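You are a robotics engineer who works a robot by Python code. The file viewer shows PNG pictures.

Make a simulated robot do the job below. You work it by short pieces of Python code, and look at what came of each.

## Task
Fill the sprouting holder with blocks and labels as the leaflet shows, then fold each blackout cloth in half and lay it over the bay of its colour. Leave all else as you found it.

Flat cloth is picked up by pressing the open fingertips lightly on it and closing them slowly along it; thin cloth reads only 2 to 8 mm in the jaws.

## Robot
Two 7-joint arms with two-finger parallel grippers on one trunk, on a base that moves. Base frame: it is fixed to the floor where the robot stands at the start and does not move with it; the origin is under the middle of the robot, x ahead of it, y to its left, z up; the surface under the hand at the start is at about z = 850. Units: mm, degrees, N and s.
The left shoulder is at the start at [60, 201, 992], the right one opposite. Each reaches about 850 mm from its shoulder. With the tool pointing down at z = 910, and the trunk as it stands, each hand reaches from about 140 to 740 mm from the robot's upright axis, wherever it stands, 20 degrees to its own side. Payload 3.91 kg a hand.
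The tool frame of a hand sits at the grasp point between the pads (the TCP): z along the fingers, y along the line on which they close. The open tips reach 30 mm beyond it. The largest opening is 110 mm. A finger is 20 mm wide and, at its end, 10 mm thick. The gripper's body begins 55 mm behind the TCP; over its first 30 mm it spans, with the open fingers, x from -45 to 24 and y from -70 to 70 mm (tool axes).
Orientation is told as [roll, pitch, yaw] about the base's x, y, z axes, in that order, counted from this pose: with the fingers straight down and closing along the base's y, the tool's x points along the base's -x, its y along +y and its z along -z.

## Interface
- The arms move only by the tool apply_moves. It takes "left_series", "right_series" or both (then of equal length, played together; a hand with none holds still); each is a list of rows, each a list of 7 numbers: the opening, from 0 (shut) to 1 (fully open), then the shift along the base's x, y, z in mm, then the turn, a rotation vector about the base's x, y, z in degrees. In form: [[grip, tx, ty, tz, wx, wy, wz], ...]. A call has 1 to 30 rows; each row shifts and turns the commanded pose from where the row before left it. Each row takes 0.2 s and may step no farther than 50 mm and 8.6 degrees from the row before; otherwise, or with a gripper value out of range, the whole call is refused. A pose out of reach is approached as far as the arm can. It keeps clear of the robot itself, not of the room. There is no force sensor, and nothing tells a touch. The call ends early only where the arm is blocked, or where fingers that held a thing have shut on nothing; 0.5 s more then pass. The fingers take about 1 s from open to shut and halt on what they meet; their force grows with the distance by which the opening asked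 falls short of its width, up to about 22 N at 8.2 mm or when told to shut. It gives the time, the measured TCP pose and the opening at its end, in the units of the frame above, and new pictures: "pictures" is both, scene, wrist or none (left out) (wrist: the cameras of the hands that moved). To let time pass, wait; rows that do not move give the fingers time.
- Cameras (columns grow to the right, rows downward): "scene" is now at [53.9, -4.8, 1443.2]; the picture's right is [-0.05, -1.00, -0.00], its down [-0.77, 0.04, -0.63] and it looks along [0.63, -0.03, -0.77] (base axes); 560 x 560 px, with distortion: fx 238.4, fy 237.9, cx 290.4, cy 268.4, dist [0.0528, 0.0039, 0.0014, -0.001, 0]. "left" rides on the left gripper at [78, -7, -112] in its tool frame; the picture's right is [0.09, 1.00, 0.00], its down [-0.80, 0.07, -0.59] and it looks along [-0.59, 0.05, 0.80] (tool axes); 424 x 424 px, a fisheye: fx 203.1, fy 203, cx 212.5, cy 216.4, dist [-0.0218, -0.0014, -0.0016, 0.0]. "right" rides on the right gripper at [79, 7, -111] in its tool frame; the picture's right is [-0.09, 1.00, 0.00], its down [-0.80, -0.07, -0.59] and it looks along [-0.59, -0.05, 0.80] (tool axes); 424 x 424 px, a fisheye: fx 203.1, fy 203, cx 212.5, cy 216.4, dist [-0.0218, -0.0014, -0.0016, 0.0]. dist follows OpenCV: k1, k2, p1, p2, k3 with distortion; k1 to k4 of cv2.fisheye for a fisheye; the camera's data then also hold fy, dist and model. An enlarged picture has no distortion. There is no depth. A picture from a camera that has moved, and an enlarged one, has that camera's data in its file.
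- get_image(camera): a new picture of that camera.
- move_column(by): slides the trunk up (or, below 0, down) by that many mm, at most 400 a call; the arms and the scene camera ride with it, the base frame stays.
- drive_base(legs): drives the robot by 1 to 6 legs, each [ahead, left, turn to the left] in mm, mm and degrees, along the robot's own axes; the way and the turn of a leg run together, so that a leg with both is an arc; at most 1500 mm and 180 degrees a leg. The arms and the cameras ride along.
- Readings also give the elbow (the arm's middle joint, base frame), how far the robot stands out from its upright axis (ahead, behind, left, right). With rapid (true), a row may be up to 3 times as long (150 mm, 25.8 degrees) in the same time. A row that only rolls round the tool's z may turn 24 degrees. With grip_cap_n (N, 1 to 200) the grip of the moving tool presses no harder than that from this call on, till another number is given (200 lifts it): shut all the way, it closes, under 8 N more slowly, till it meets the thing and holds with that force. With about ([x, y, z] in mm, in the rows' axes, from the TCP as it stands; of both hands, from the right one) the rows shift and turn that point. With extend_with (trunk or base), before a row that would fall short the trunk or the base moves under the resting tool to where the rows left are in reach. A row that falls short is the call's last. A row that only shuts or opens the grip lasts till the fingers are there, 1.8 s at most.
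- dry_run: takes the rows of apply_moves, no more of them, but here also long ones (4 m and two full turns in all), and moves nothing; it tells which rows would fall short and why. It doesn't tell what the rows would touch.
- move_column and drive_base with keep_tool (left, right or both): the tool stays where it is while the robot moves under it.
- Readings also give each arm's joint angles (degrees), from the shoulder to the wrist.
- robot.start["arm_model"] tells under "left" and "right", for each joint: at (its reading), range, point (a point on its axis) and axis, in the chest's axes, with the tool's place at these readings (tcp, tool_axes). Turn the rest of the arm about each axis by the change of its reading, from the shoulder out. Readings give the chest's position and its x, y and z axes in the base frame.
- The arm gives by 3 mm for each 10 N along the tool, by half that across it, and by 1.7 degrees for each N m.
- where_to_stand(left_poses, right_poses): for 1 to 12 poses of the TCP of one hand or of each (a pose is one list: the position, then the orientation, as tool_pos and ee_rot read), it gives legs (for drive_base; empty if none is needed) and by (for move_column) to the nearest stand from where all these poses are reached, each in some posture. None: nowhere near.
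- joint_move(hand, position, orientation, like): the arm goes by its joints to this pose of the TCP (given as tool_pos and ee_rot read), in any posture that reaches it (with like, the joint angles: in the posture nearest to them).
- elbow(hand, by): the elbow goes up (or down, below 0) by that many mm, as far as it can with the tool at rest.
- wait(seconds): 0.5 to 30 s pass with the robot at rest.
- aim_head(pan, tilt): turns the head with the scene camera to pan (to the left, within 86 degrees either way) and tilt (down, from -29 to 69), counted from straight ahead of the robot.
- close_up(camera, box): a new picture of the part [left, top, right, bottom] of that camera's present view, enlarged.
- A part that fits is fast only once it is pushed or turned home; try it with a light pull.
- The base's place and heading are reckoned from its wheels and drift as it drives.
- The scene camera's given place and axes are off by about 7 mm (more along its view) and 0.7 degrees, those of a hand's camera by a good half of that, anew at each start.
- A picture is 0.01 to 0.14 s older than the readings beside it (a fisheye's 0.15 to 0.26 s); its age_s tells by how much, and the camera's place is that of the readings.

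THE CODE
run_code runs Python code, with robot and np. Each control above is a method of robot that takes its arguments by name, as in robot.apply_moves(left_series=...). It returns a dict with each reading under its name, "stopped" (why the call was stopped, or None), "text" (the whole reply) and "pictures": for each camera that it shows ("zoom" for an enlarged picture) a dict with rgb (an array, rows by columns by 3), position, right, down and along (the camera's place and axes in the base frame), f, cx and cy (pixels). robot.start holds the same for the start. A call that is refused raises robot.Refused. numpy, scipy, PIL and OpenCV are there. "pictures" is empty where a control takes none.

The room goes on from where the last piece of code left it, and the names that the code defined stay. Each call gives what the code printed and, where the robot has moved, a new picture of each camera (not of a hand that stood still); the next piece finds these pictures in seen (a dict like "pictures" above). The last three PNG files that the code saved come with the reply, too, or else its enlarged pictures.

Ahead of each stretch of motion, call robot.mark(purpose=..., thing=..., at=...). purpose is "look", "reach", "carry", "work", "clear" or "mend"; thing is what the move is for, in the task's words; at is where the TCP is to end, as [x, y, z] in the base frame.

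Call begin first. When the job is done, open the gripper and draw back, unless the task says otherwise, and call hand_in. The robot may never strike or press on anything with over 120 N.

Request:
begin()

```text
The code runs in /workdir/runs/start0.
t: 0.0
left_tool_pos: [473.6, 98.7, 1065.0]
left_ee_rot: [0.0, 0.0, 0.0]
left_width: 110.0
left_joint angles: [-27.3, 26.6, -3.5, 77.3, -16.7, 84.7, 26.8]
left_elbow: [195.0, 240.0, 1300.0]
right_tool_pos: [393.9, -208.0, 1105.7]
right_ee_rot: [0.0, 0.1, -0.1]
right_width: 110.0
right_joint angles: [-5.6, 6.6, 13.1, 89.7, -20.4, 90.6, 19.8]
right_elbow: [99.0, -313.0, 1309.0]
trunk travel left (down, up): [-436.0, 154.0]
robot x, y, heading: [1.0, 2.3, 0.1]
stands out: [520.0, 290.0, 310.0, 390.0]
chest position: [1.6, -0.3, 991.7]
chest axes: [[1.0, 0.0, -0.0016], [0.0, 1.0, 0.0003], [0.0016, -0.0003, 1.0]]
head pan, tilt: [-3.1, 50.6]
at 0 s; pictures: scene, right, left
```

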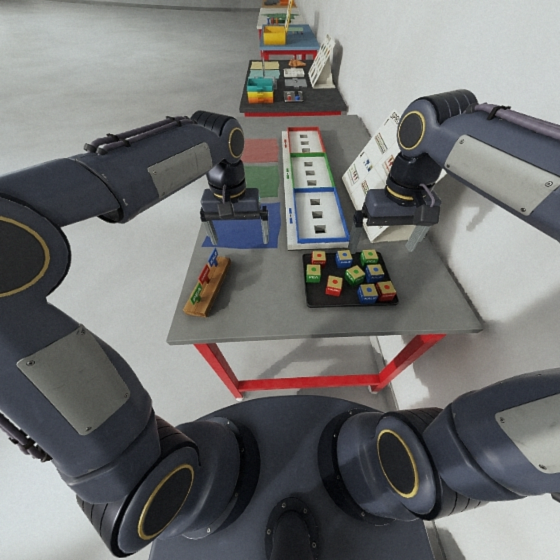

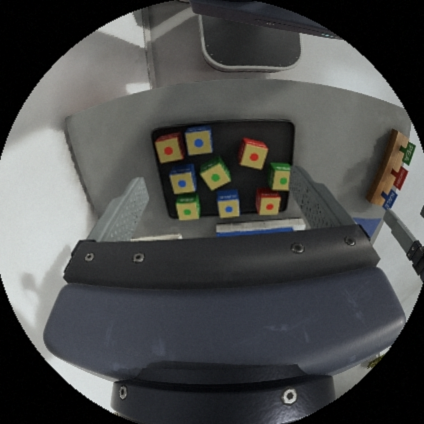

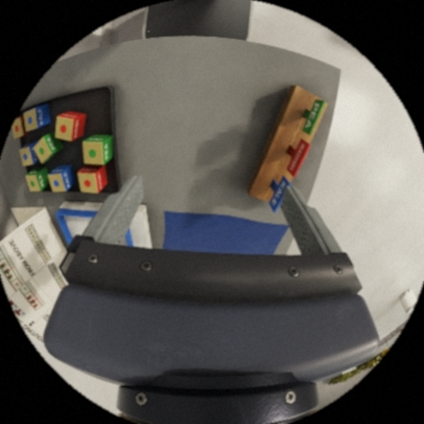

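```python
import json
print(robot.start.keys())
for k,v in robot.start.items():
    if k not in ('pictures','text'): print(k, v)
for c,p in robot.start['pictures'].items():
    print(c,{k:(v if k!='rgb' else v.shape) for k,v in p.items()})
from PIL import Image
def save(rgb,name,scale=1):
    im=Image.fromarray(np.asarray(rgb).astype(np.uint8))
    if scale!=1: im=im.resize((int(im.width*scale),int(im.height*scale)),Image.LANCZOS)
    im.save(name)
z1=robot.close_up(camera='scene',box=[330,100,440,250])
z2=robot.close_up(camera='scene',box=[255,115,385,255])
z3=robot.close_up(camera='scene',box=[290,230,410,320])
print(z1['text'])
print({k:(v if k!='rgb' else v.shape) for k,v in z1['pictures']['zoom'].items()})
```

```text
dict_keys(['stopped', 'text', 't', 'left_tool_pos', 'left_ee_rot', 'left_width', 'left_joint angles', 'left_elbow', 'right_tool_pos', 'right_ee_rot', 'right_width', 'right_joint angles', 'right_elbow', 'trunk travel left (down, up)', 'robot x, y, heading', 'stands out', 'chest position', 'chest axes', 'head pan, tilt', 'pictures', 'arm_model'])
stopped None
t 0.0
left_tool_pos [473.6, 98.7, 1065.0]
left_ee_rot [0.0, 0.0, 0.0]
left_width 110.0
left_joint angles [-27.3, 26.6, -3.5, 77.3, -16.7, 84.7, 26.8]
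left_elbow [195.0, 240.0, 1300.0]
right_tool_pos [393.9, -208.0, 1105.7]
right_ee_rot [0.0, 0.1, -0.1]
right_width 110.0
right_joint angles [-5.6, 6.6, 13.1, 89.7, -20.4, 90.6, 19.8]
right_elbow [99.0, -313.0, 1309.0]
trunk travel left (down, up) [-436.0, 154.0]
robot x, y, heading [1.0, 2.3, 0.1]
stands out [520.0, 290.0, 310.0, 390.0]
chest position [1.6, -0.3, 991.7]
chest axes [[1.0, 0.0, -0.0016], [0.0, 1.0, 0.0003], [0.0016, -0.0003, 1.0]]
head pan, tilt [-3.1, 50.6]
arm_model {'left': {'at': [-27.34, 26.64, -3.53, 77.34, -16.74, 84.66, 26.85], 'range': [[-129.0, 129.0], [-84.0, 118.0], [-147.0, 147.0], [2.0, 152.0], [-164.0, 164.0], [-115.0, 115.0], [-172.0, 172.0]], 'point': [[58.6, 146.5, -150.9], [58.4, 201.7, 0.3], [98.6, 213.2, 92.6], [192.5, 240.0, 308.1], [281.2, 195.1, 299.1], [469.7, 99.5, 279.9], [469.8, 99.4, 209.9]], 'axis': [[-0.0015, 0.3432, 0.9393], [0.4597, 0.8344, -0.3041], [-0.3969, -0.1133, -0.9109], [0.41, 0.8659, -0.2864], [-0.8882, 0.4504, 0.0904], [0.4523, 0.8918, 0.0006], [-0.0026, 0.0007, 1.0]], 'slides': [False, False, False, False, False, False, False], 'tcp': [470.2, 99.3, 74.9], 'tool_axes': [[-1.0, 0.0008, -0.0026], [0.0008, 1.0, -0.0007], [0.0026, -0.0007, -1.0]]}, 'right': {'at': [-5.61, 6.59, 13.11, 89.72, -20.43, 90.57, 19.82], 'range': [[-129.0, 129.0], [-84.0, 118.0], [-147.0, 147.0], [2.0, 152.0], [-164.0, 164.0], [-115.0, 115.0], [-172.0, 172.0]], 'point': [[58.6, -146.0, -150.8], [58.4, -201.1, 0.4], [69.8, -234.5, 95.4], [96.5, -312.6, 317.2], [190.4, -278.9, 318.3], [390.1, -207.3, 320.6], [390.2, -207.3, 250.6]], 'axis': [[0.0015, 0.3426, -0.9395], [-0.0983, 0.935, 0.3408], [0.1126, -0.3298, 0.9373], [-0.32, 0.881, 0.3485], [0.9413, 0.3375, 0.011], [-0.3376, 0.9413, -0.0006], [0.0011, -0.0003, -1.0]], 'slides': [False, False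, False, False, False, False, False], 'tcp': [390.4, -207.3, 115.6], 'tool_axes': [[-1.0, 0.0016, -0.0011], [0.0016, 1.0, -0.0003], [0.0011, -0.0003, -1.0]]}}
scene {'position': array([  53.9,   -4.8, 1443.2]), 'right': array([-5.340e-02, -9.986e-01, -2.000e-04]), 'down': array([-0.7722,  0.0414, -0.634 ]), 'along': array([ 0.6331, -0.0337, -0.7733]), 'f': 238.4, 'cx': 290.4, 'cy': 268.4, 'fy': 237.9, 'dist': array([ 0.0528,  0.0039,  0.0014, -0.001 ,  0.    ]), 'model': 'radial', 'age_s': 0.122, 'rgb': (560, 560, 3)}
right {'position': array([ 315.8, -200.8, 1217.1]), 'right': array([ 9.030e-02,  9.959e-01, -5.000e-04]), 'down': array([ 0.8019, -0.0724,  0.5932]), 'along': array([ 0.5907, -0.054 , -0.8051]), 'f': 203.1, 'cx': 212.5, 'cy': 216.4, 'fy': 203.0, 'dist': array([-0.0218, -0.0014, -0.0016,  0.    ]), 'model': 'fisheye', 'age_s': 0.208, 'rgb': (424, 424, 3)}
left {'position': array([ 395.4,   91.5, 1176.6]), 'right': array([-0.0866,  0.9963, -0.001 ]), 'down': array([0.8012, 0.0703, 0.5942]), 'along': array([ 0.592 ,  0.0507, -0.8043]), 'f': 203.1, 'cx': 212.5, 'cy': 216.4, 'fy': 203.0, 'dist': array([-0.0218, -0.0014, -0.0016,  0.    ]), 'model': 'fisheye', 'age_s': 0.207, 'rgb': (424, 424, 3)}
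3.82 times; it has an f, cx and cy of its own
{'position': array([  53.9,   -4.8, 1443.2]), 'right': array([-5.340e-02, -9.986e-01, -2.000e-04]), 'down': array([-0.7722,  0.0414, -0.634 ]), 'along': array([ 0.6331, -0.0337, -0.7733]), 'f': 911.0, 'cx': -74.7, 'cy': 629.7, 'age_s': 0.122, 'rgb': (560, 560, 3)}
at 0 s; pictures: 002_zoom.png, 003_zoom.png, 004_zoom.png
```

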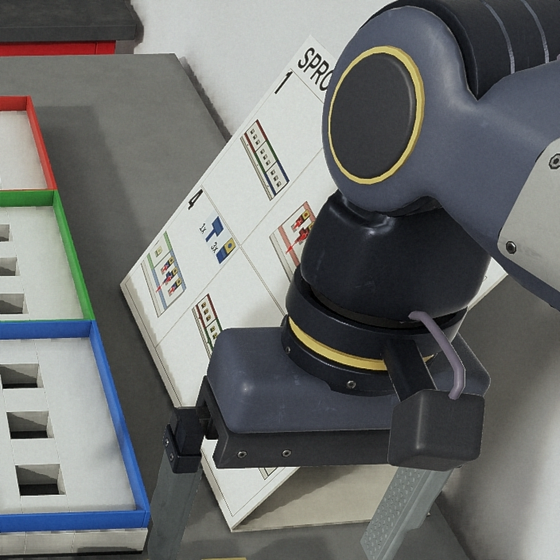

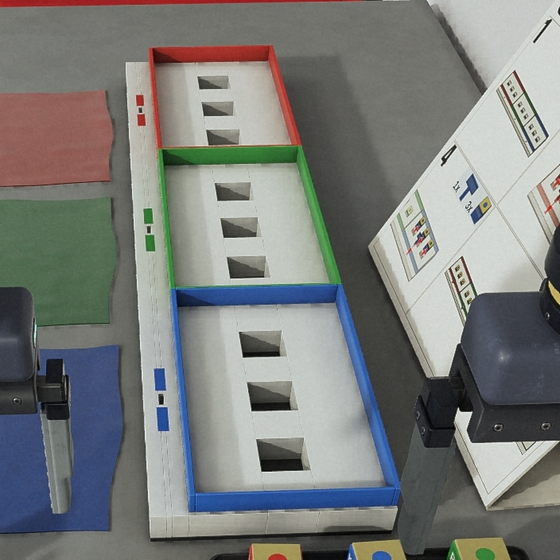

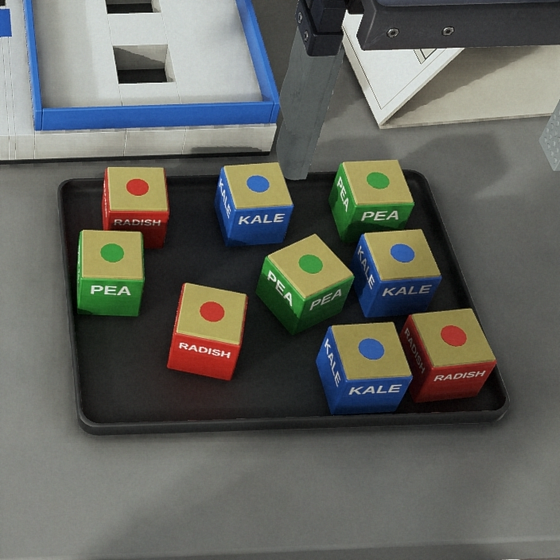

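```python
import cv2
def ray(p,u,v):
    if p.get('model')=='fisheye':
        K=np.array([[p['f'],0,p['cx']],[0,p['fy'],p['cy']],[0,0,1.]])
        xd=(u-p['cx'])/p['f']; yd=(v-p['cy'])/p['fy']; td=np.hypot(xd,yd)
        k=p['dist']; t=td
        for _ in range(20):
            t=t-(t*(1+k[0]*t**2+k[1]*t**4+k[2]*t**6+k[3]*t**8)-td)/(1+3*k[0]*t**2+5*k[1]*t**4+7*k[2]*t**6+9*k[3]*t**8)
        s=np.sin(t)/max(td,1e-9)
        d=np.array([xd*s,yd*s,np.cos(t)])
    elif p.get('model')=='radial':
        K=np.array([[p['f'],0,p['cx']],[0,p['fy'],p['cy']],[0,0,1.]])
        q=cv2.undistortPointsIter(np.array([[[u,v]]],float),K,np.array(p['dist'],float),None,None,(3,50,1e-9))[0,0]
        d=np.array([q[0],q[1],1])
    else:
        d=np.array([(u-p['cx'])/p['f'],(v-p['cy'])/p.get('fy',p['f']),1])
    w=d[0]*np.array(p['right'])+d[1]*np.array(p['down'])+d[2]*np.array(p['along'])
    return w/np.linalg.norm(w)
def onz(p,u,v,z):
    d=ray(p,u,v); o=np.array(p['position'])
    return o+d*(z-o[2])/d[2]
def proj(p,X):
    X=np.array(X,float)-np.array(p['position'])
    c=np.array([X@np.array(p['right']),X@np.array(p['down']),X@np.array(p['along'])])
    if p.get('model')=='fisheye':
        r=np.hypot(c[0],c[1]); t=np.arctan2(r,c[2]); k=p['dist']
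        td=t*(1+k[0]*t**2+k[1]*t**4+k[2]*t**6+k[3]*t**8)
        return np.array([p['cx']+p['f']*td*c[0]/r,p['cy']+p['fy']*td*c[1]/r])
    x,y=c[0]/c[2],c[1]/c[2]
    if p.get('model')=='radial':
        k1,k2,p1,p2,k3=p['dist']; r2=x*x+y*y; s=1+k1*r2+k2*r2*r2+k3*r2**3
        x,y=x*s+2*p1*x*y+p2*(r2+2*x*x), y*s+p1*(r2+2*y*y)+2*p2*x*y
    return np.array([p['cx']+p['f']*x,p['cy']+p.get('fy',p['f'])*y])
def tri(obs):
    A=np.zeros((3,3));b=np.zeros(3)
    for p,u,v in obs:
        d=ray(p,u,v);M=np.eye(3)-np.outer(d,d);A+=M;b+=M@np.array(p['position'])
    X=np.linalg.solve(A,b)
    return X,[np.round(proj(p,X)-[u,v],1) for p,u,v in obs]
np.set_printoptions(precision=1,suppress=True,linewidth=160)
S0=robot.start['pictures']['scene'];L0=robot.start['pictures']['left'];R0=robot.start['pictures']['right']
for n,(u,v) in dict(nl=(166,341),nr=(484,330),fr=(358,115),fl=(243,117)).items(): print(n,onz(S0,u,v,850))
Z2=z2['pictures']['zoom'];Z3=z3['pictures']['zoom']
for n,(u,v) in dict(h_nl=(150,540),h_nr=(394,534),).items(): print(n,onz(Z2,u,v,850))
z4=robot.close_up(camera='scene',box=[165,235,265,335])
z5=robot.close_up(camera='scene',box=[180,120,310,260])
z6=robot.close_up(camera='left',box=[230,70,360,220])
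```

```text
nl [318.9 296.5 850. ]
nr [ 308.1 -518.4  850. ]
fr [1808.9 -539.8  850. ]
fl [1818.9  206.1  850. ]
h_nl [621.  -26.1 850. ]
h_nr [ 616.9 -232.9  850. ]
at 0 s; pictures: 005_zoom.png, 006_zoom.png, 007_zoom.png
```

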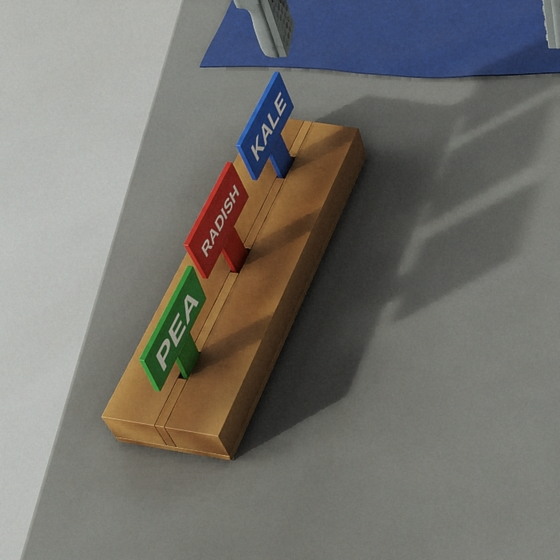

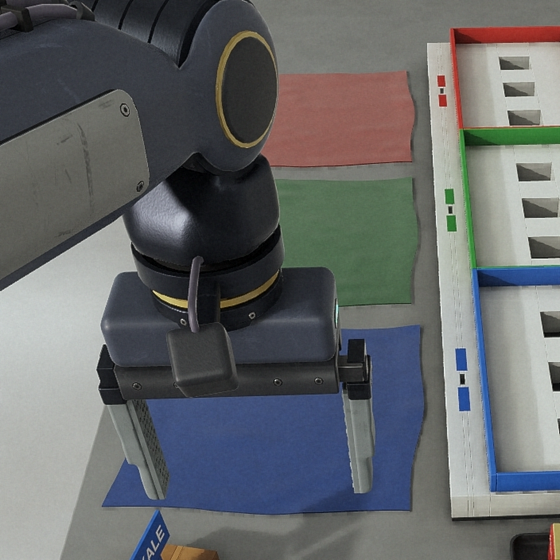

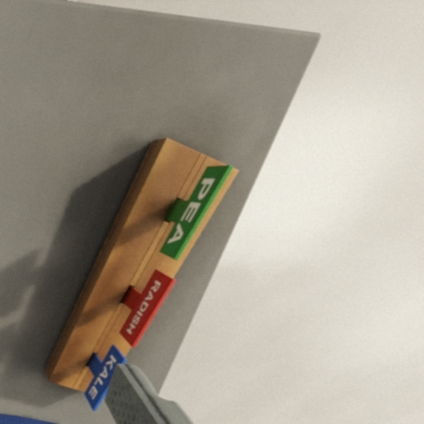

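```python
z7=robot.close_up(camera='left',box=[0,200,130,340])
z8=robot.close_up(camera='scene',box=[340,125,410,205])
z9=robot.close_up(camera='right',box=[130,0,330,130])
```

```text
at 0 s; pictures: 008_zoom.png, 009_zoom.png, 010_zoom.png
```

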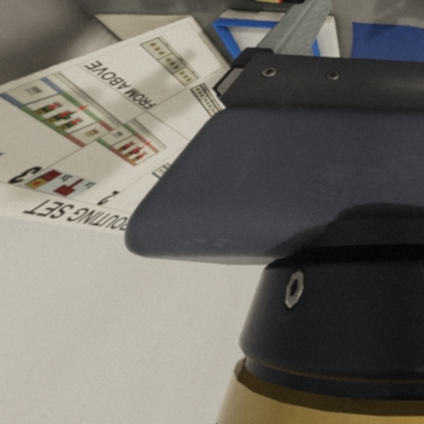

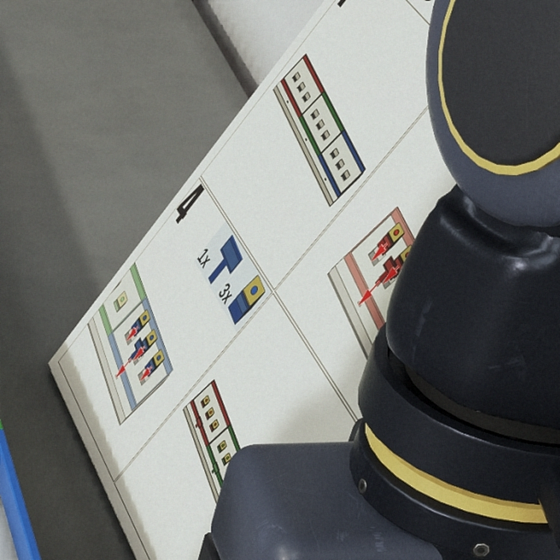

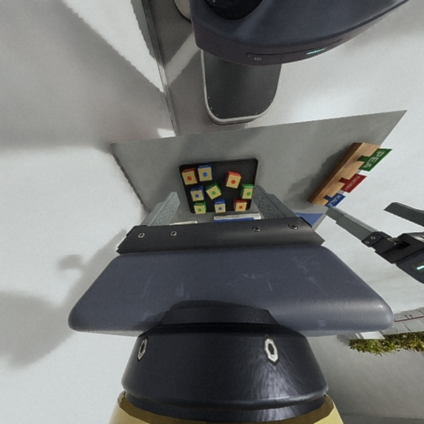

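```python
def zoom(cam,box):
    return robot.close_up(camera=cam,box=[int(b) for b in box])['pictures']['zoom']
ZR=zoom('right',[145,95,305,235])
ZL=zoom('left',[10,85,125,200])
save(ZR['rgb'],'a.png',2); save(ZL['rgb'],'b.png',2)
print({k:(v if k!='rgb' else v.shape) for k,v in ZR.items()})
print({k:(v if k!='rgb' else v.shape) for k,v in ZL.items()})
for z in (100,200,300):
    print(z,[onz(R0,u,v,z) for u,v in [(200,20),(203,58),(220,70),(280,70),(298,58),(300,38)]])
    print(z,[onz(L0,u,v,z) for u,v in [(146,35),(246,40),(148,10),(250,3)]])
```

```text
{'position': array([ 315.8, -200.8, 1217.1]), 'right': array([ 0.1,  1. , -0. ]), 'down': array([ 0.8, -0.1,  0.6]), 'along': array([ 0.6, -0.1, -0.8]), 'f': 432.2, 'cx': 173.7, 'cy': 354.5, 'age_s': 0.208, 'rgb': (424, 424, 3)}
{'position': array([ 395.4,   91.5, 1176.6]), 'right': array([-0.1,  1. , -0. ]), 'down': array([0.8, 0.1, 0.6]), 'along': array([ 0.6,  0.1, -0.8]), 'f': 206.0, 'cx': 441.7, 'cy': 441.7, 'age_s': 0.207, 'rgb': (424, 424, 3)}
100 [array([-106.1, -226.9,  100. ]), array([ 134.7, -233.5,  100. ]), array([ 212.6, -153.5,  100. ]), array([210.1, 166.3, 100. ]), array([124.1, 276.9, 100. ]), array([ -9.3, 300.4, 100. ])]
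100 [array([  82.6, -273.7,  100. ]), array([ 99.2, 229.9, 100. ]), array([ -86.6, -281.4,  100. ]), array([-151.4,  231.2,  100. ])]
200 [array([ -68.3, -224.6,  200. ]), array([ 150.9, -230.5,  200. ]), array([ 221.8, -157.8,  200. ]), array([219.6, 133.4, 200. ]), array([141.2, 234.1, 200. ]), array([ 19.8, 255.5, 200. ])]
200 [array([ 111.7, -239.8,  200. ]), array([126.7, 217.1, 200. ]), array([ -41.8, -246.8,  200. ]), array([-100.6,  218.2,  200. ])]
300 [array([ -30.5, -222.3,  300. ]), array([ 167.1, -227.6,  300. ]), array([ 231.1, -162. ,  300. ]), array([229. , 100.5, 300. ]), array([158.4, 191.4, 300. ]), array([ 48.9, 210.6, 300. ])]
300 [array([ 140.7, -205.9,  300. ]), array([154.2, 204.2, 300. ]), array([   2.9, -212.1,  300. ]), array([-49.8, 205.2, 300. ])]
at 0 s; pictures: a.png, b.png
```

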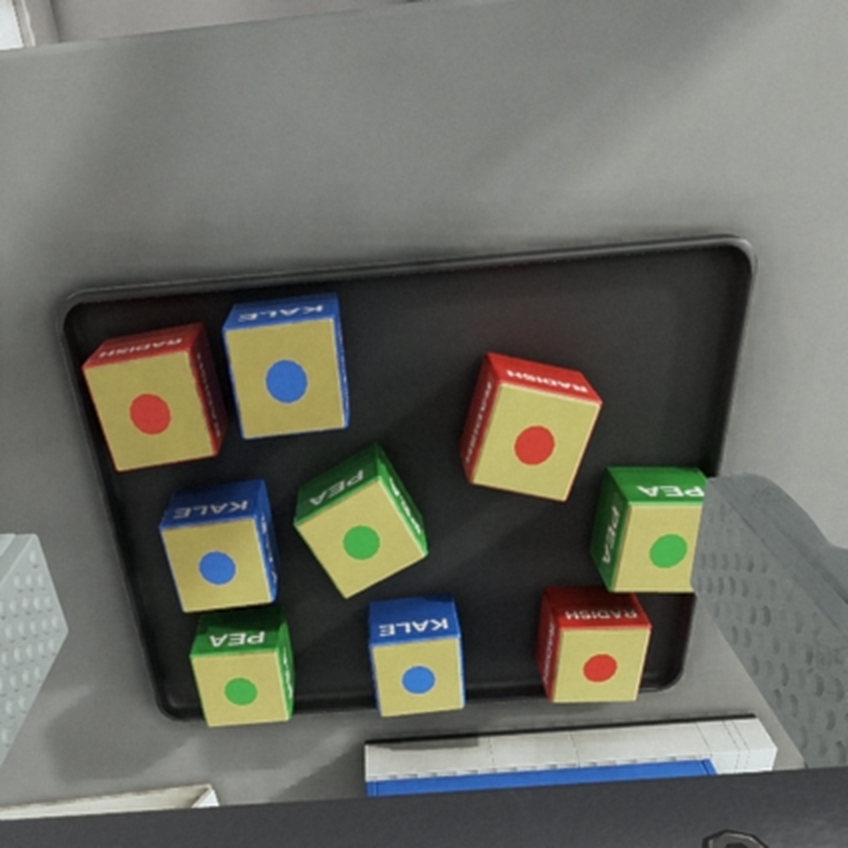

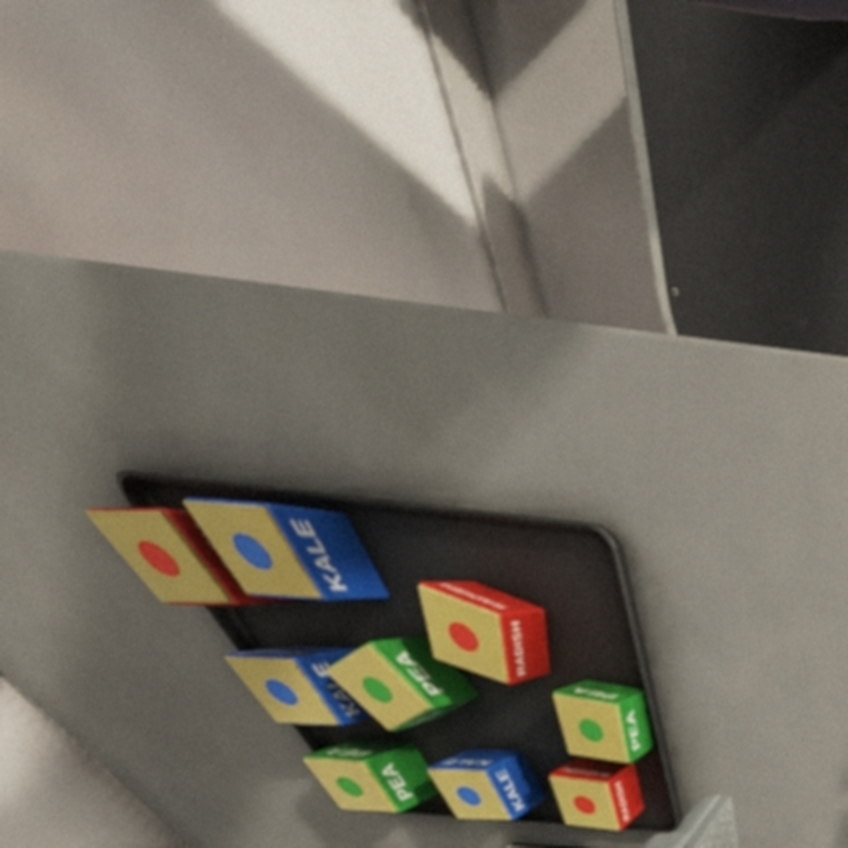

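```python
dots=dict(R1=[(453,336),(149,414),(158,559)],B1=[(372,349),(286,381),(252,551)],R2=[(212,311),(534,444),(463,636)],
G1=[(112,252),(668,551),(591,730)],G2=[(310,264),(361,542),(377,689)],B2=[(402,253),(217,567),(282,691)],
G3=[(378,180),(240,691),(349,785)],B3=[(258,184),(418,679),(469,795)],R3=[(138,187),(599,667),(584,804)])
h=lambda q:((q[0]+.5)/2-.5,(q[1]+.5)/2-.5)
for n,(a,b,c) in dots.items():
    X,r=tri([(Z3,*a),(ZR,*h(b)),(ZL,*h(c))]); X2,r2=tri([(ZR,*h(b)),(ZL,*h(c))])
    print(n,X,r,X2,r2)
# corners
for n,cs in dict(R1=[(84,369),(191,351),(221,451),(117,471)],B1=[(222,329),(336,320),(349,427),(243,437)],R2=[(492,380),(602,402),(568,500),(467,481)],G2=[(298,533),(378,480),(428,553),(345,598)],B2=[(160,530),(255,521),(270,604),(183,612)],G3=[(190,657),(279,653),(291,720),(207,725)],B3=[(370,643),(461,641),(464,711),(381,715)],R3=[(560,628),(651,629),(638,702),(553,700)]).items():
    P=np.array([onz(ZR,*h(q),895) for q in cs]); e=np.roll(P,-1,0)-P
    print(n,P.mean(0),np.linalg.norm(e,axis=1),np.degrees(np.arctan2(e[:,1],e[:,0]))%90)
print('tray',[onz(ZR,*h(q),860) for q in [(62,296),(755,233),(690,690),(160,722)]])
```

```text
R1 [ 414.1 -284.2  904.3] [array([-4.4,  2.4]), array([-2.2,  9.4]), array([-3.6, -6.6])] [ 413.9 -282.6  903.8] [array([-0.1,  8.6]), array([-1.6, -6.7])]
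B1 [ 406.7 -233.5  905. ] [array([-5.8,  3.1]), array([-3.1,  9.5]), array([-4.4, -6.5])] [ 406.5 -231.7  904. ] [array([-0.6,  8.4]), array([-1.4, -6.5])]
R2 [ 437.1 -145.5  905.8] [array([-6.4,  4.2]), array([-3.4,  9.1]), array([-3.5, -4.9])] [ 436.8 -143.4  903.7] [array([-1.1,  7.4]), array([-0.2, -5.2])]
G1 [484.7 -91.  906. ] [array([-7.5,  4.1]), array([-3.4,  7.7]), array([-2.8, -3.5])] [484.7 -88.4 903.8] [array([-0.9,  6.1]), array([ 0.3, -3.9])]
G2 [ 471.  -212.1  904.1] [array([-5.9,  3.3]), array([-2.9,  7.9]), array([-2.5, -4.3])] [ 470.7 -210.1  903. ] [array([-0.5,  6.7]), array([-0. , -4.6])]
B2 [ 477.5 -271.5  902.8] [array([-5.6,  3.3]), array([-2.8,  7.9]), array([-2.2, -4.3])] [ 477.  -269.4  902.2] [array([-0.2,  6.8]), array([-0. , -4.7])]
G3 [ 539.4 -272.7  902.1] [array([-6.1,  3.2]), array([-3. ,  6.6]), array([-1.3, -3.1])] [ 538.6 -270.1  901.9] [array([-0.2,  5.5]), array([ 0.5, -3.6])]
B3 [ 539.4 -192.8  903. ] [array([-7.2,  3.2]), array([-3.2,  6.7]), array([-1.8, -3.1])] [ 538.9 -190.1  902.3] [array([-0.2,  5.6]), array([ 0.5, -3.5])]
R3 [ 538.8 -113.7  904.9] [array([-7.9,  3.7]), array([-3.3,  6.8]), array([-2.3, -2.9])] [ 538.7 -110.8  903.2] [array([-0.4,  5.4]), array([ 0.5, -3.3])]
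R1 [ 409.9 -281.6  895. ] [39.5 36.9 41.4 38.2] [3.8 6.5 5.7 3.6]
B1 [ 402.9 -230.7  895. ] [40.  37.5 40.  38.3] [89.   1.8  0.2  1.7]
R2 [ 433.9 -141.9  895. ] [41.8 38.5 41.  38.4] [74.1 74.7 73.9 75.9]
G2 [ 468.9 -209.1  895. ] [38.7 37.4 39.8 35.1] [29.8 29.  26.4 27.3]
B2 [ 475.  -269.6  895. ] [38.6 37.9 37.6 38.1] [0.6 0.8 0.8 2.3]
G3 [ 536.6 -269.5  895. ] [39.6 37.3 39.6 38.1] [87.9  0.7 89.1  0.6]
B3 [ 537.7 -188.9  895. ] [39.8 38.3 38.5 39.8] [86.3  1.3 88.3  3.1]
R3 [ 538.2 -108.   895. ] [39.5 39.1 39.3 38.5] [84.1 88.  83.2 88.4]
tray [array([ 373.9, -315.2,  860. ]), array([376.1, -57.3, 860. ]), array([581.2, -51.7, 860. ]), array([ 577.1, -322.6,  860. ])]
at 0 s; pictures: none, as the robot has not moved
```

```python
from scipy.spatial.transform import Rotation as Rot
from scipy.optimize import least_squares
from scipy import ndimage as ndi
RT0=np.diag([-1.,1,-1])
def Rtool(rpy): return Rot.from_euler('xyz',rpy,degrees=True).as_matrix()@RT0
def rpy_of(R): return Rot.from_matrix(R@RT0.T).as_euler('xyz',degrees=True)
CAL={c:np.zeros(6) for c in ('scene','left','right')}   # dt (mm), dr (deg) in camera axes
def camR(p): 
    R=np.array([p['right'],p['down'],p['along']],float).T
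    U,_,Vt=np.linalg.svd(R); return U@Vt
def corr(p,cam,cal=None):
    c=(cal or CAL)[cam]; R=camR(p); q=dict(p)
    q['position']=np.array(p['position'])+R@c[:3]
    R2=R@Rot.from_rotvec(np.radians(c[3:])).as_matrix()
    q['right'],q['down'],q['along']=R2.T
    return q
def zoom_at(cam,full,X,half_mm,minpx=None):
    p=corr(full,cam); c=proj(p,X); d=np.linalg.norm(np.array(X)-p['position'])
    N=full['rgb'].shape[0]
    pts=np.array([proj(p,np.array(X)+half_mm*np.array(v)) for v in [(1,0,0),(-1,0,0),(0,1,0),(0,-1,0),(0,0,1),(0,0,-1)]])
    r=max(np.abs(pts-c).max(), minpx or N/12)
    b=np.round([max(c[0]-r,0),max(c[1]-r,0),min(c[0]+r,N),min(c[1]+r,N)])
    return zoom(cam,b)
def find_dot(z,guess,col,rad):
    im=z['rgb'].astype(float); s=im.sum(2)+1; r,g,b=[im[...,i]/s for i in range(3)]
    f={'R':r-g,'G':g-r,'B':b-r}[col]
    f=ndi.gaussian_filter(f,1.0)
    yy,xx=np.mgrid[:f.shape[0],:f.shape[1]]
    near=np.hypot(xx-guess[0],yy-guess[1])<rad*2.2
    if near.sum()<10: return None
    hi=np.percentile(f[near],95); lo=np.percentile(f[near],25)
    m=ndi.binary_opening(f>(hi+lo)/2,iterations=2); lab,n=ndi.label(m); best=None
    for i in range(1,n+1):
        w=lab==i; a=w.sum()
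        if not 0.25*np.pi*rad**2<a<2.2*np.pi*rad**2: continue
        c=np.array([xx[w].mean(),yy[w].mean()]); C=np.cov(xx[w],yy[w]); fill=a/(4*np.pi*np.sqrt(np.linalg.det(C)))
        d=np.linalg.norm(c-guess)
        if fill>0.985 and d<rad*2.2 and (best is None or d<best[0]): best=(d,c,fill)
    return None if best is None else best[1]
PT={n:tri([(Z3,*a),(ZR,*h(b)),(ZL,*h(c))])[0] for n,(a,b,c) in dots.items()}
OBS=[]  # (point name, cam, picture without rgb, u, v, stand)
def lite(z): return {k:v for k,v in z.items() if k!='rgb'}
def obs_dots(cam,names,stand=0,full=None,show=False,T=None):
    full=full or robot.get_image(camera=cam)['pictures'][cam]; out=[]
    for n in names:
        X=PT[n] if T is None else T(PT[n])
        c=proj(corr(full,cam),X); N=full['rgb'].shape[0]
        if not(10<c[0]<N-10 and 10<c[1]<N-10): continue
        z=zoom_at(cam,full,X,30); zc=corr(z,cam); g=proj(zc,X)
        a=np.linalg.norm(proj(zc,X+[6.5,0,0])-g); b=np.linalg.norm(proj(zc,X+[0,6.5,0])-g)
        d=find_dot(z,g,n[0],np.sqrt(a*b))
        if d is not None:
            OBS.append((n,cam,lite(z),d[0],d[1],stand)); out.append((n,np.round((d-g)/np.sqrt(a*b)*6.5,1),int(z['f'])))
    return out
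for cam in ('scene','left','right'): print(cam,obs_dots(cam,list(PT)))
```

```text
scene [('R1', array([ 2.9, -1.8]), 1439), ('B1', array([ 3. , -2.2]), 1439), ('R2', array([ 4.1, -2.5]), 1436), ('G1', array([ 5.1, -2.5]), 1419), ('G2', array([ 4.3, -2.5]), 1436), ('B2', array([ 3.8, -2.5]), 1422), ('G3', array([ 4.2, -2.4]), 1437), ('B3', array([ 5.1, -2.8]), 1434), ('R3', array([ 5.3, -3. ]), 1420)]
left [('R1', array([3. , 4.9]), 239), ('B1', array([3.6, 5.3]), 244), ('R2', array([3.4, 5. ]), 232), ('G1', array([3.4, 4.5]), 607), ('G2', array([2.6, 4.8]), 217), ('B2', array([1.8, 4.9]), 215), ('B3', array([2.4, 4.9]), 468), ('R3', array([3.7, 4.7]), 656)]
right [('R1', array([ 1.9, -6.8]), 988), ('B1', array([ 2.4, -6.4]), 1026), ('R2', array([ 2.6, -6.3]), 1023), ('G1', array([ 3. , -6.2]), 979), ('G2', array([ 2.6, -6.3]), 1148), ('B2', array([ 2.5, -6.2]), 1139), ('G3', array([ 3.3, -6.3]), 1158), ('B3', array([ 3.4, -6. ]), 1171), ('R3', array([ 3.5, -5.9]), 1076)]
at 0 s; pictures: 040_zoom.png, 041_zoom.png, 042_zoom.png
```

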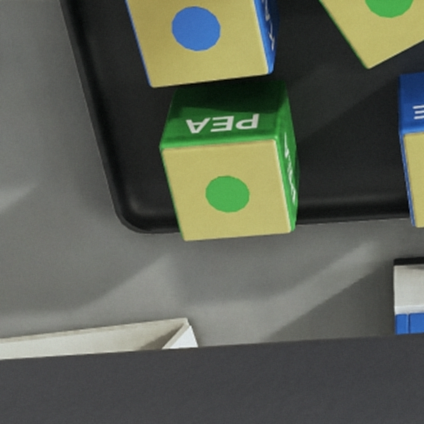

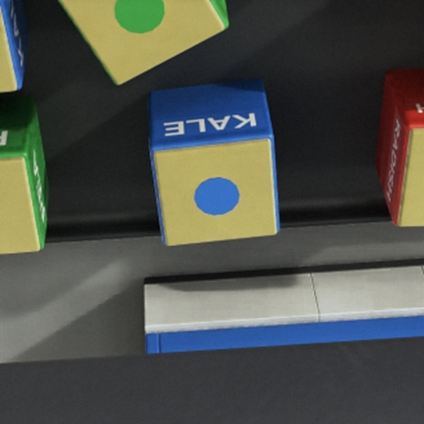

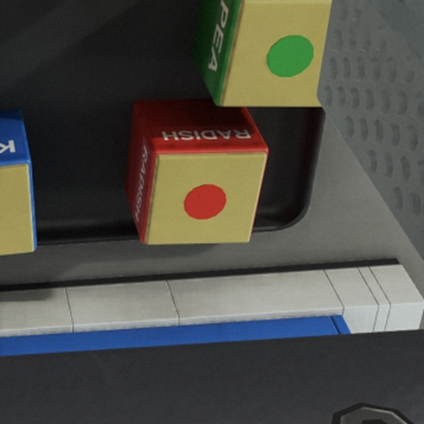

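```python
from PIL import ImageDraw
def draw(z,pts,name=None,scale=2,cam=None,lines=()):
    im=Image.fromarray(z['rgb'].astype(np.uint8)); im=im.resize((im.width*scale,im.height*scale),Image.BICUBIC); d=ImageDraw.Draw(im)
    p=corr(z,cam) if cam else z
    f=lambda X:(proj(p,X)+.5)*scale-.5
    for X in pts:
        u,v=f(X); d.line([u-5,v,u+5,v],fill=(255,0,255)); d.line([u,v-5,u,v+5],fill=(255,0,255))
    for L in lines:
        d.line([tuple(f(X)) for X in L],fill=(255,0,255))
    if name: im.save(name)
    return im
st=robot.start
FZ={}
ims=[]
for hand,full in (('left',L0),('right',R0)):
    P=np.array(st[hand+'_tool_pos']);R=Rtool(st[hand+'_ee_rot'])
    print(hand,'cam in tool',R.T@(full['position']-P))
    row=[]
    for s in (-1,1):
        z=zoom_at(hand,full,P+R@[0,55*s,15],30)
        FZ[hand,s]=(z,P,R)
        row.append(np.array(draw(z,[P+R@[x,55*s,30] for x in (-10,10)]+[P+R@[x,55*s,0] for x in (-10,10)]+[P+R@[10,65*s,30]])))
    Image.fromarray(np.hstack(row)).save(hand+'_f.png')
```

```text
left cam in tool [  78.2   -7.2 -111.6]
right cam in tool [  78.3    7.1 -111.3]
at 0 s; pictures: left_f.png, right_f.png
```

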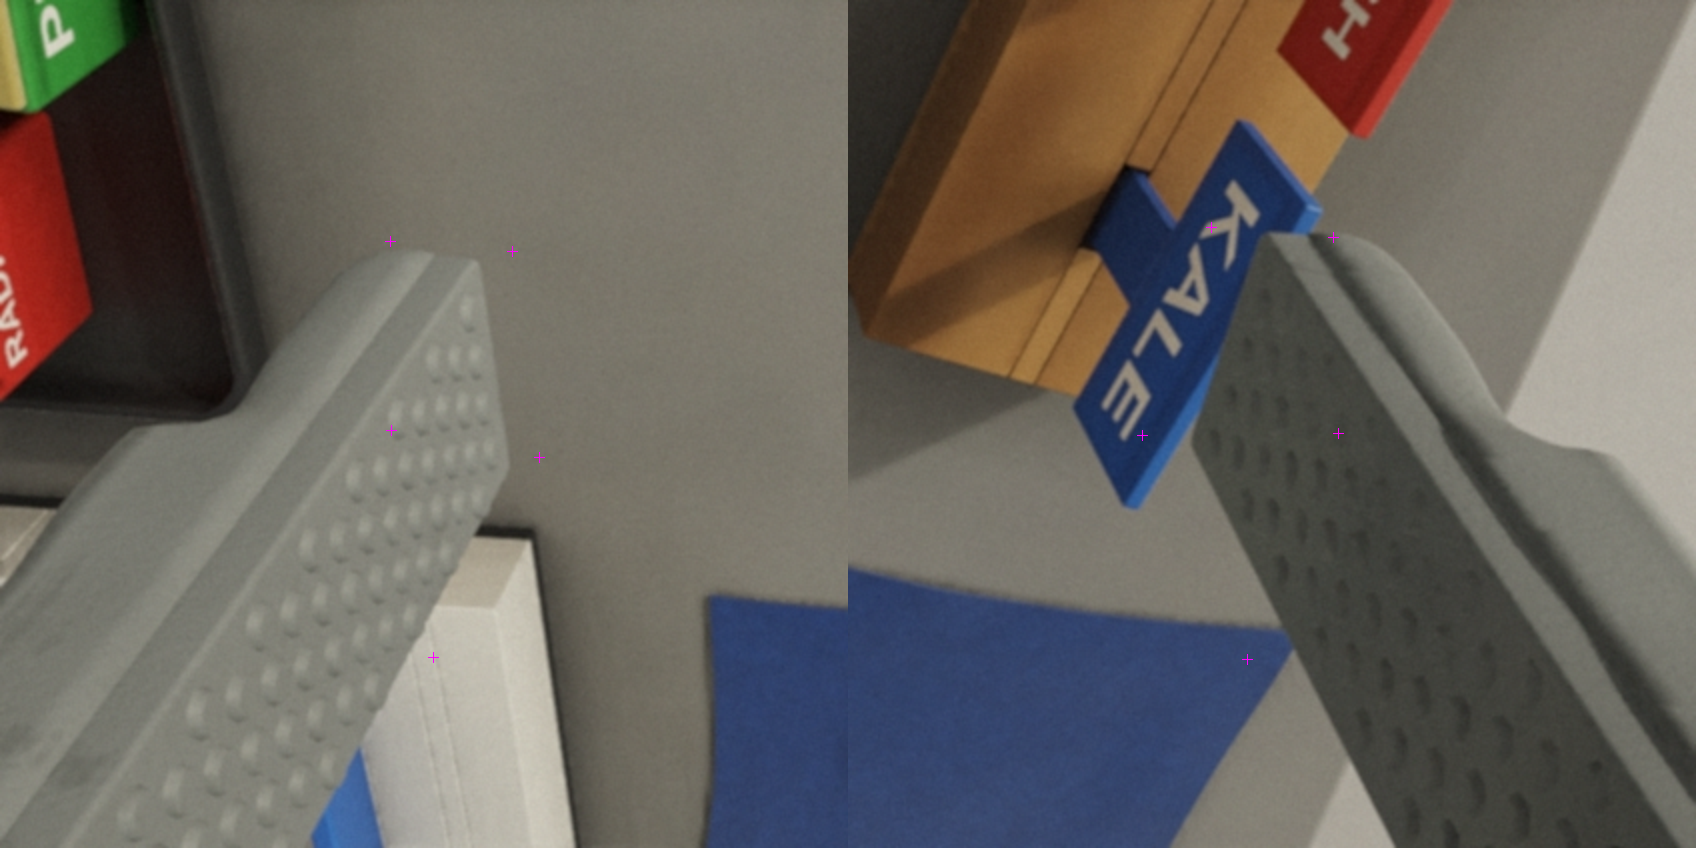

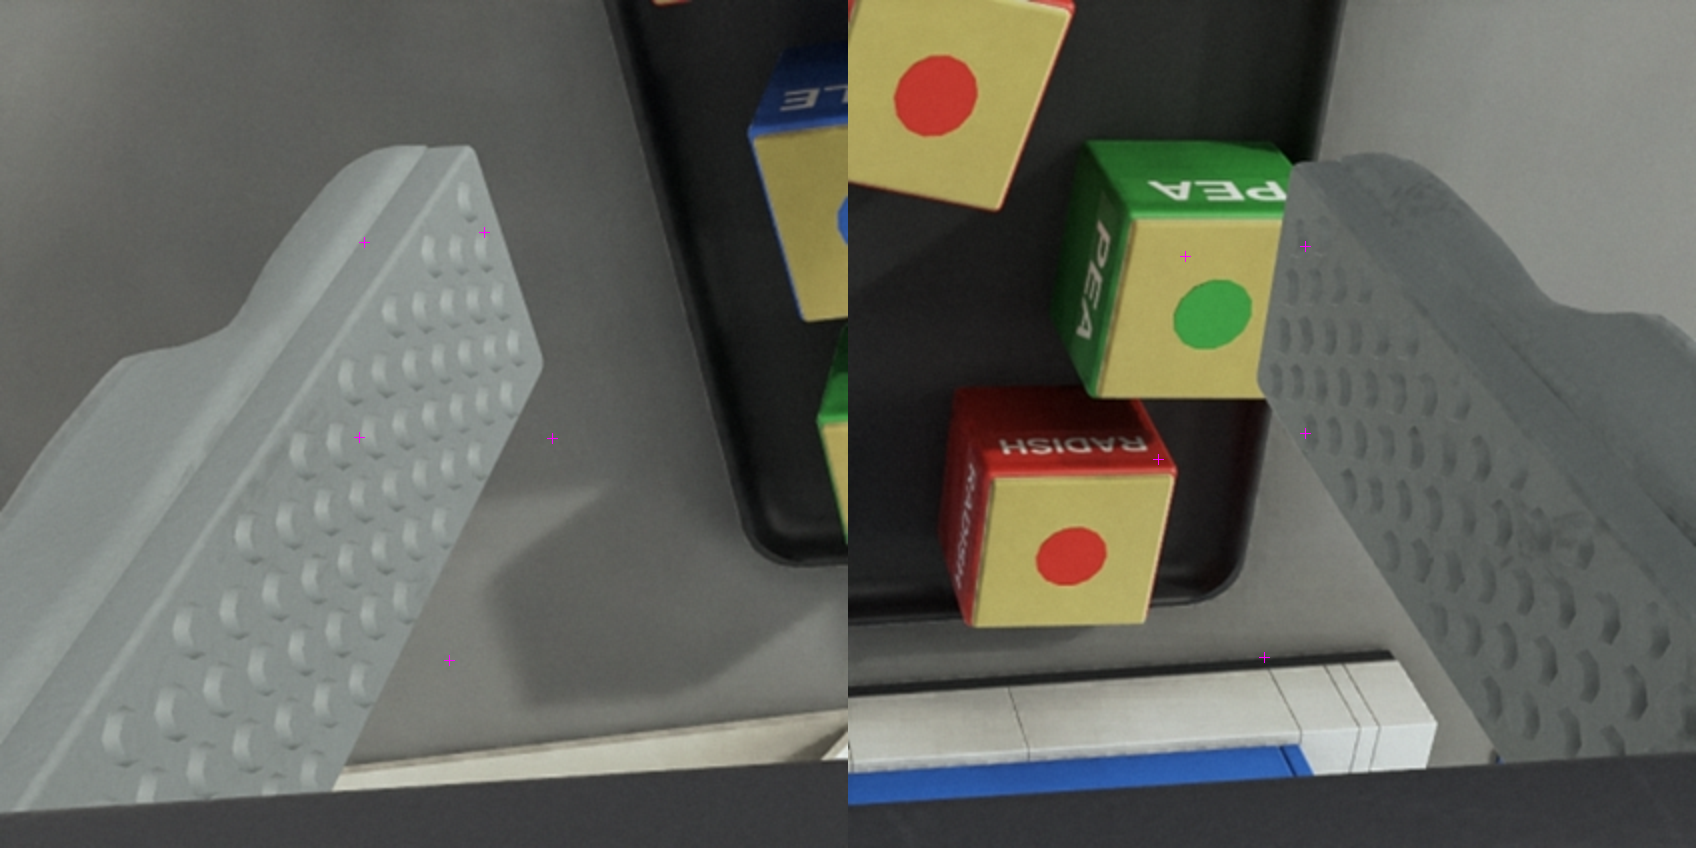

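```python
FOBS=[]
for hand,s,x,q in [('left',-1,1,(480,259)),('left',-1,-1,(509,470)),('left',1,1,(415,232)),('left',1,-1,(343,443)),
                   ('right',-1,1,(473,145)),('right',-1,-1,(544,364)),('right',1,1,(443,162)),('right',1,-1,(409,382))]:
    z,P,R=FZ[hand,s]; FOBS.append((hand,lite(z),P,R,s,x,110.0,*h(q)))
STANDS={0:np.zeros(4)}   # world -> told frame at each stand: dx,dy,dtheta,dz
def Tw(X,k,S=None):
    s=(S or STANDS)[k]; c,sn=np.cos(np.radians(s[2])),np.sin(np.radians(s[2])); X=np.array(X,float)
    x,y=X[0]-800,X[1]
    return np.array([c*x-sn*y+800+s[0],sn*x+c*y+s[1],X[2]+s[3]])
def Ti(X,k):
    s=STANDS[k]; c,sn=np.cos(np.radians(s[2])),np.sin(np.radians(s[2])); x,y=X[0]-800-s[0],X[1]-s[1]
    return np.array([c*x+sn*y+800,-sn*x+c*y,X[2]-s[3]])
FG=np.array([0.,30,10])
def bundle(verbose=True):
    global FG
    names=sorted({o[0] for o in OBS}); cams=['scene','left','right']; ks=sorted({o[5] for o in OBS}-{0})
    x0=np.concatenate([np.concatenate([CAL[c] for c in cams]),FG,np.concatenate([PT[n] for n in names])]+[STANDS[k] for k in ks])
    PRE=[(camR(o[2]),np.array(o[2]['position']),camR(o[2]).T@ray(o[2],o[3],o[4])) for o in OBS]
    FPRE=[(camR(o[1]),np.array(o[1]['position']),camR(o[1]).T@ray(o[1],o[7],o[8])) for o in FOBS]
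    def unpack(x):
        cal={c:x[6*i:6*i+6] for i,c in enumerate(cams)}; fg=x[18:21]
        pt={n:x[21+3*i:24+3*i] for i,n in enumerate(names)}; o=21+3*len(names)
        S={0:np.zeros(4)}; S.update({k:x[o+4*i:o+4*i+4] for i,k in enumerate(ks)}); return cal,fg,pt,S
    def res(x,det=False):
        cal,fg,pt,S=unpack(x); dR={c:Rot.from_rotvec(np.radians(cal[c][3:])).as_matrix() for c in cams}; r=[]; D=[]
        def e(pre,cam,X):
            v=dR[cam].T@(pre[0].T@(X-pre[1])-cal[cam][:3]); d=pre[2]; w=v-d*(v@d); return w,np.linalg.norm(v)
        for o,pre in zip(OBS,PRE):
            w,dist=e(pre,o[1],Tw(pt[o[0]],o[5],S)); r.append(w/(0.5+dist*0.001)); D.append((o[0],o[1],o[5],np.linalg.norm(w)))
        for o,pre in zip(FOBS,FPRE):
            w,dist=e(pre,o[0],o[2]+o[3]@[o[5]*fg[2],o[4]*(o[6]/2+fg[0]),fg[1]]); r.append(w/0.3); D.append(('fin',o[0],0,np.linalg.norm(w)))
        if det: return D
        r.append(cal['scene']/[5,5,8,.5,.5,.5])
        for c in cams[1:]: r.append(cal[c]/[3,3,4,.35,.35,.35])
        r.append((fg-[0,30,10])/[1,1,.7])
        for n in names: r.append((pt[n]-PT[n])/100)
        for k in ks: r.append(S[k]/[100,100,10,0.5])
        return np.concatenate(r)
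    sol=least_squares(res,x0,loss='soft_l1',f_scale=2,max_nfev=30)
    cal,fg,pt,S=unpack(sol.x); D=res(sol.x,True); CAL.update(cal); PT.update(pt); STANDS.update(S); FG=fg
    if verbose:
        for c in cams: print(c,np.round(cal[c],2).tolist(),'rms',np.round(np.sqrt(np.mean([d[3]**2 for d in D if d[1]==c and d[0]!='fin'])),2))
        print('finger',fg,[round(d[3],1) for d in D if d[0]=='fin'])
        print('worst',[(d[0],d[1],d[2],round(d[3],1)) for d in sorted(D,key=lambda d:-d[3])[:5]])
bundle()
for n in PT: print(n,PT[n])
```

```text
scene [-1.98, 0.94, -2.86, -0.15, -0.23, -0.23] rms 0.18
left [-0.66, -0.98, 4.09, 0.03, -0.07, 0.38] rms 0.11
right [-3.3, 5.32, 7.81, -0.21, -0.13, -0.04] rms 0.05
finger [ 1.8 29.7  9.9] [np.float64(0.1), np.float64(0.1), np.float64(0.0), np.float64(0.1), np.float64(0.1), np.float64(0.1), np.float64(0.1), np.float64(0.1)]
worst [('G1', 'scene', 0, np.float64(0.3)), ('R3', 'scene', 0, np.float64(0.3)), ('R1', 'scene', 0, np.float64(0.2)), ('R2', 'scene', 0, np.float64(0.2)), ('B2', 'scene', 0, np.float64(0.2))]
R1 [ 418.5 -286.7  897.9]
B1 [ 411.6 -235.7  897.9]
R2 [ 442.6 -147.2  897.8]
G1 [491.  -92.  897.5]
G2 [ 476.1 -214.3  897.8]
B2 [ 482.1 -273.5  897.9]
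G3 [ 544.1 -274.3  897.4]
B3 [ 545.  -194.5  897.5]
R3 [ 545.7 -114.7  897.3]
at 0 s; pictures: none, as the robot has not moved
```

```python
ZA=zoom('scene',[275,180,355,260]); save(ZA['rgb'],'a.png',2)
ZB=zoom('scene',[275,118,345,188]); save(ZB['rgb'],'b.png',2)
ZC=zoom('right',[200,205,310,250]); save(ZC['rgb'],'c.png',2)
Z4=z4['pictures']['zoom'];Z5=z5['pictures']['zoom'];Z6=z6['pictures']['zoom']
print('table corner',tri([(corr(S0,'scene'),166,341),(corr(Z6,'left'),320,33)]))
print('cloth corner',tri([(corr(Z4,'scene'),200,67),(corr(FZ['left',1][0],'left'),*h((1297-848,632)))]))
print('cloth corner2',tri([(corr(Z5,'scene'),412,511),(corr(FZ['left',-1][0],'left'),*h((710,597)))]))
```

```text
table corner (array([311. , 297.7, 855.6]), [array([0.2, 0.1]), array([0.9, 0.1])])
cloth corner (array([637.8, 273.1, 859.4]), [array([-0.1, -0.1]), array([-0.2, -0.1])])
cloth corner2 (array([633.1,  13.1, 845.2]), [array([-0.3,  0.5]), array([-0.8,  0.9])])
at 0 s; pictures: a.png, b.png, c.png
```

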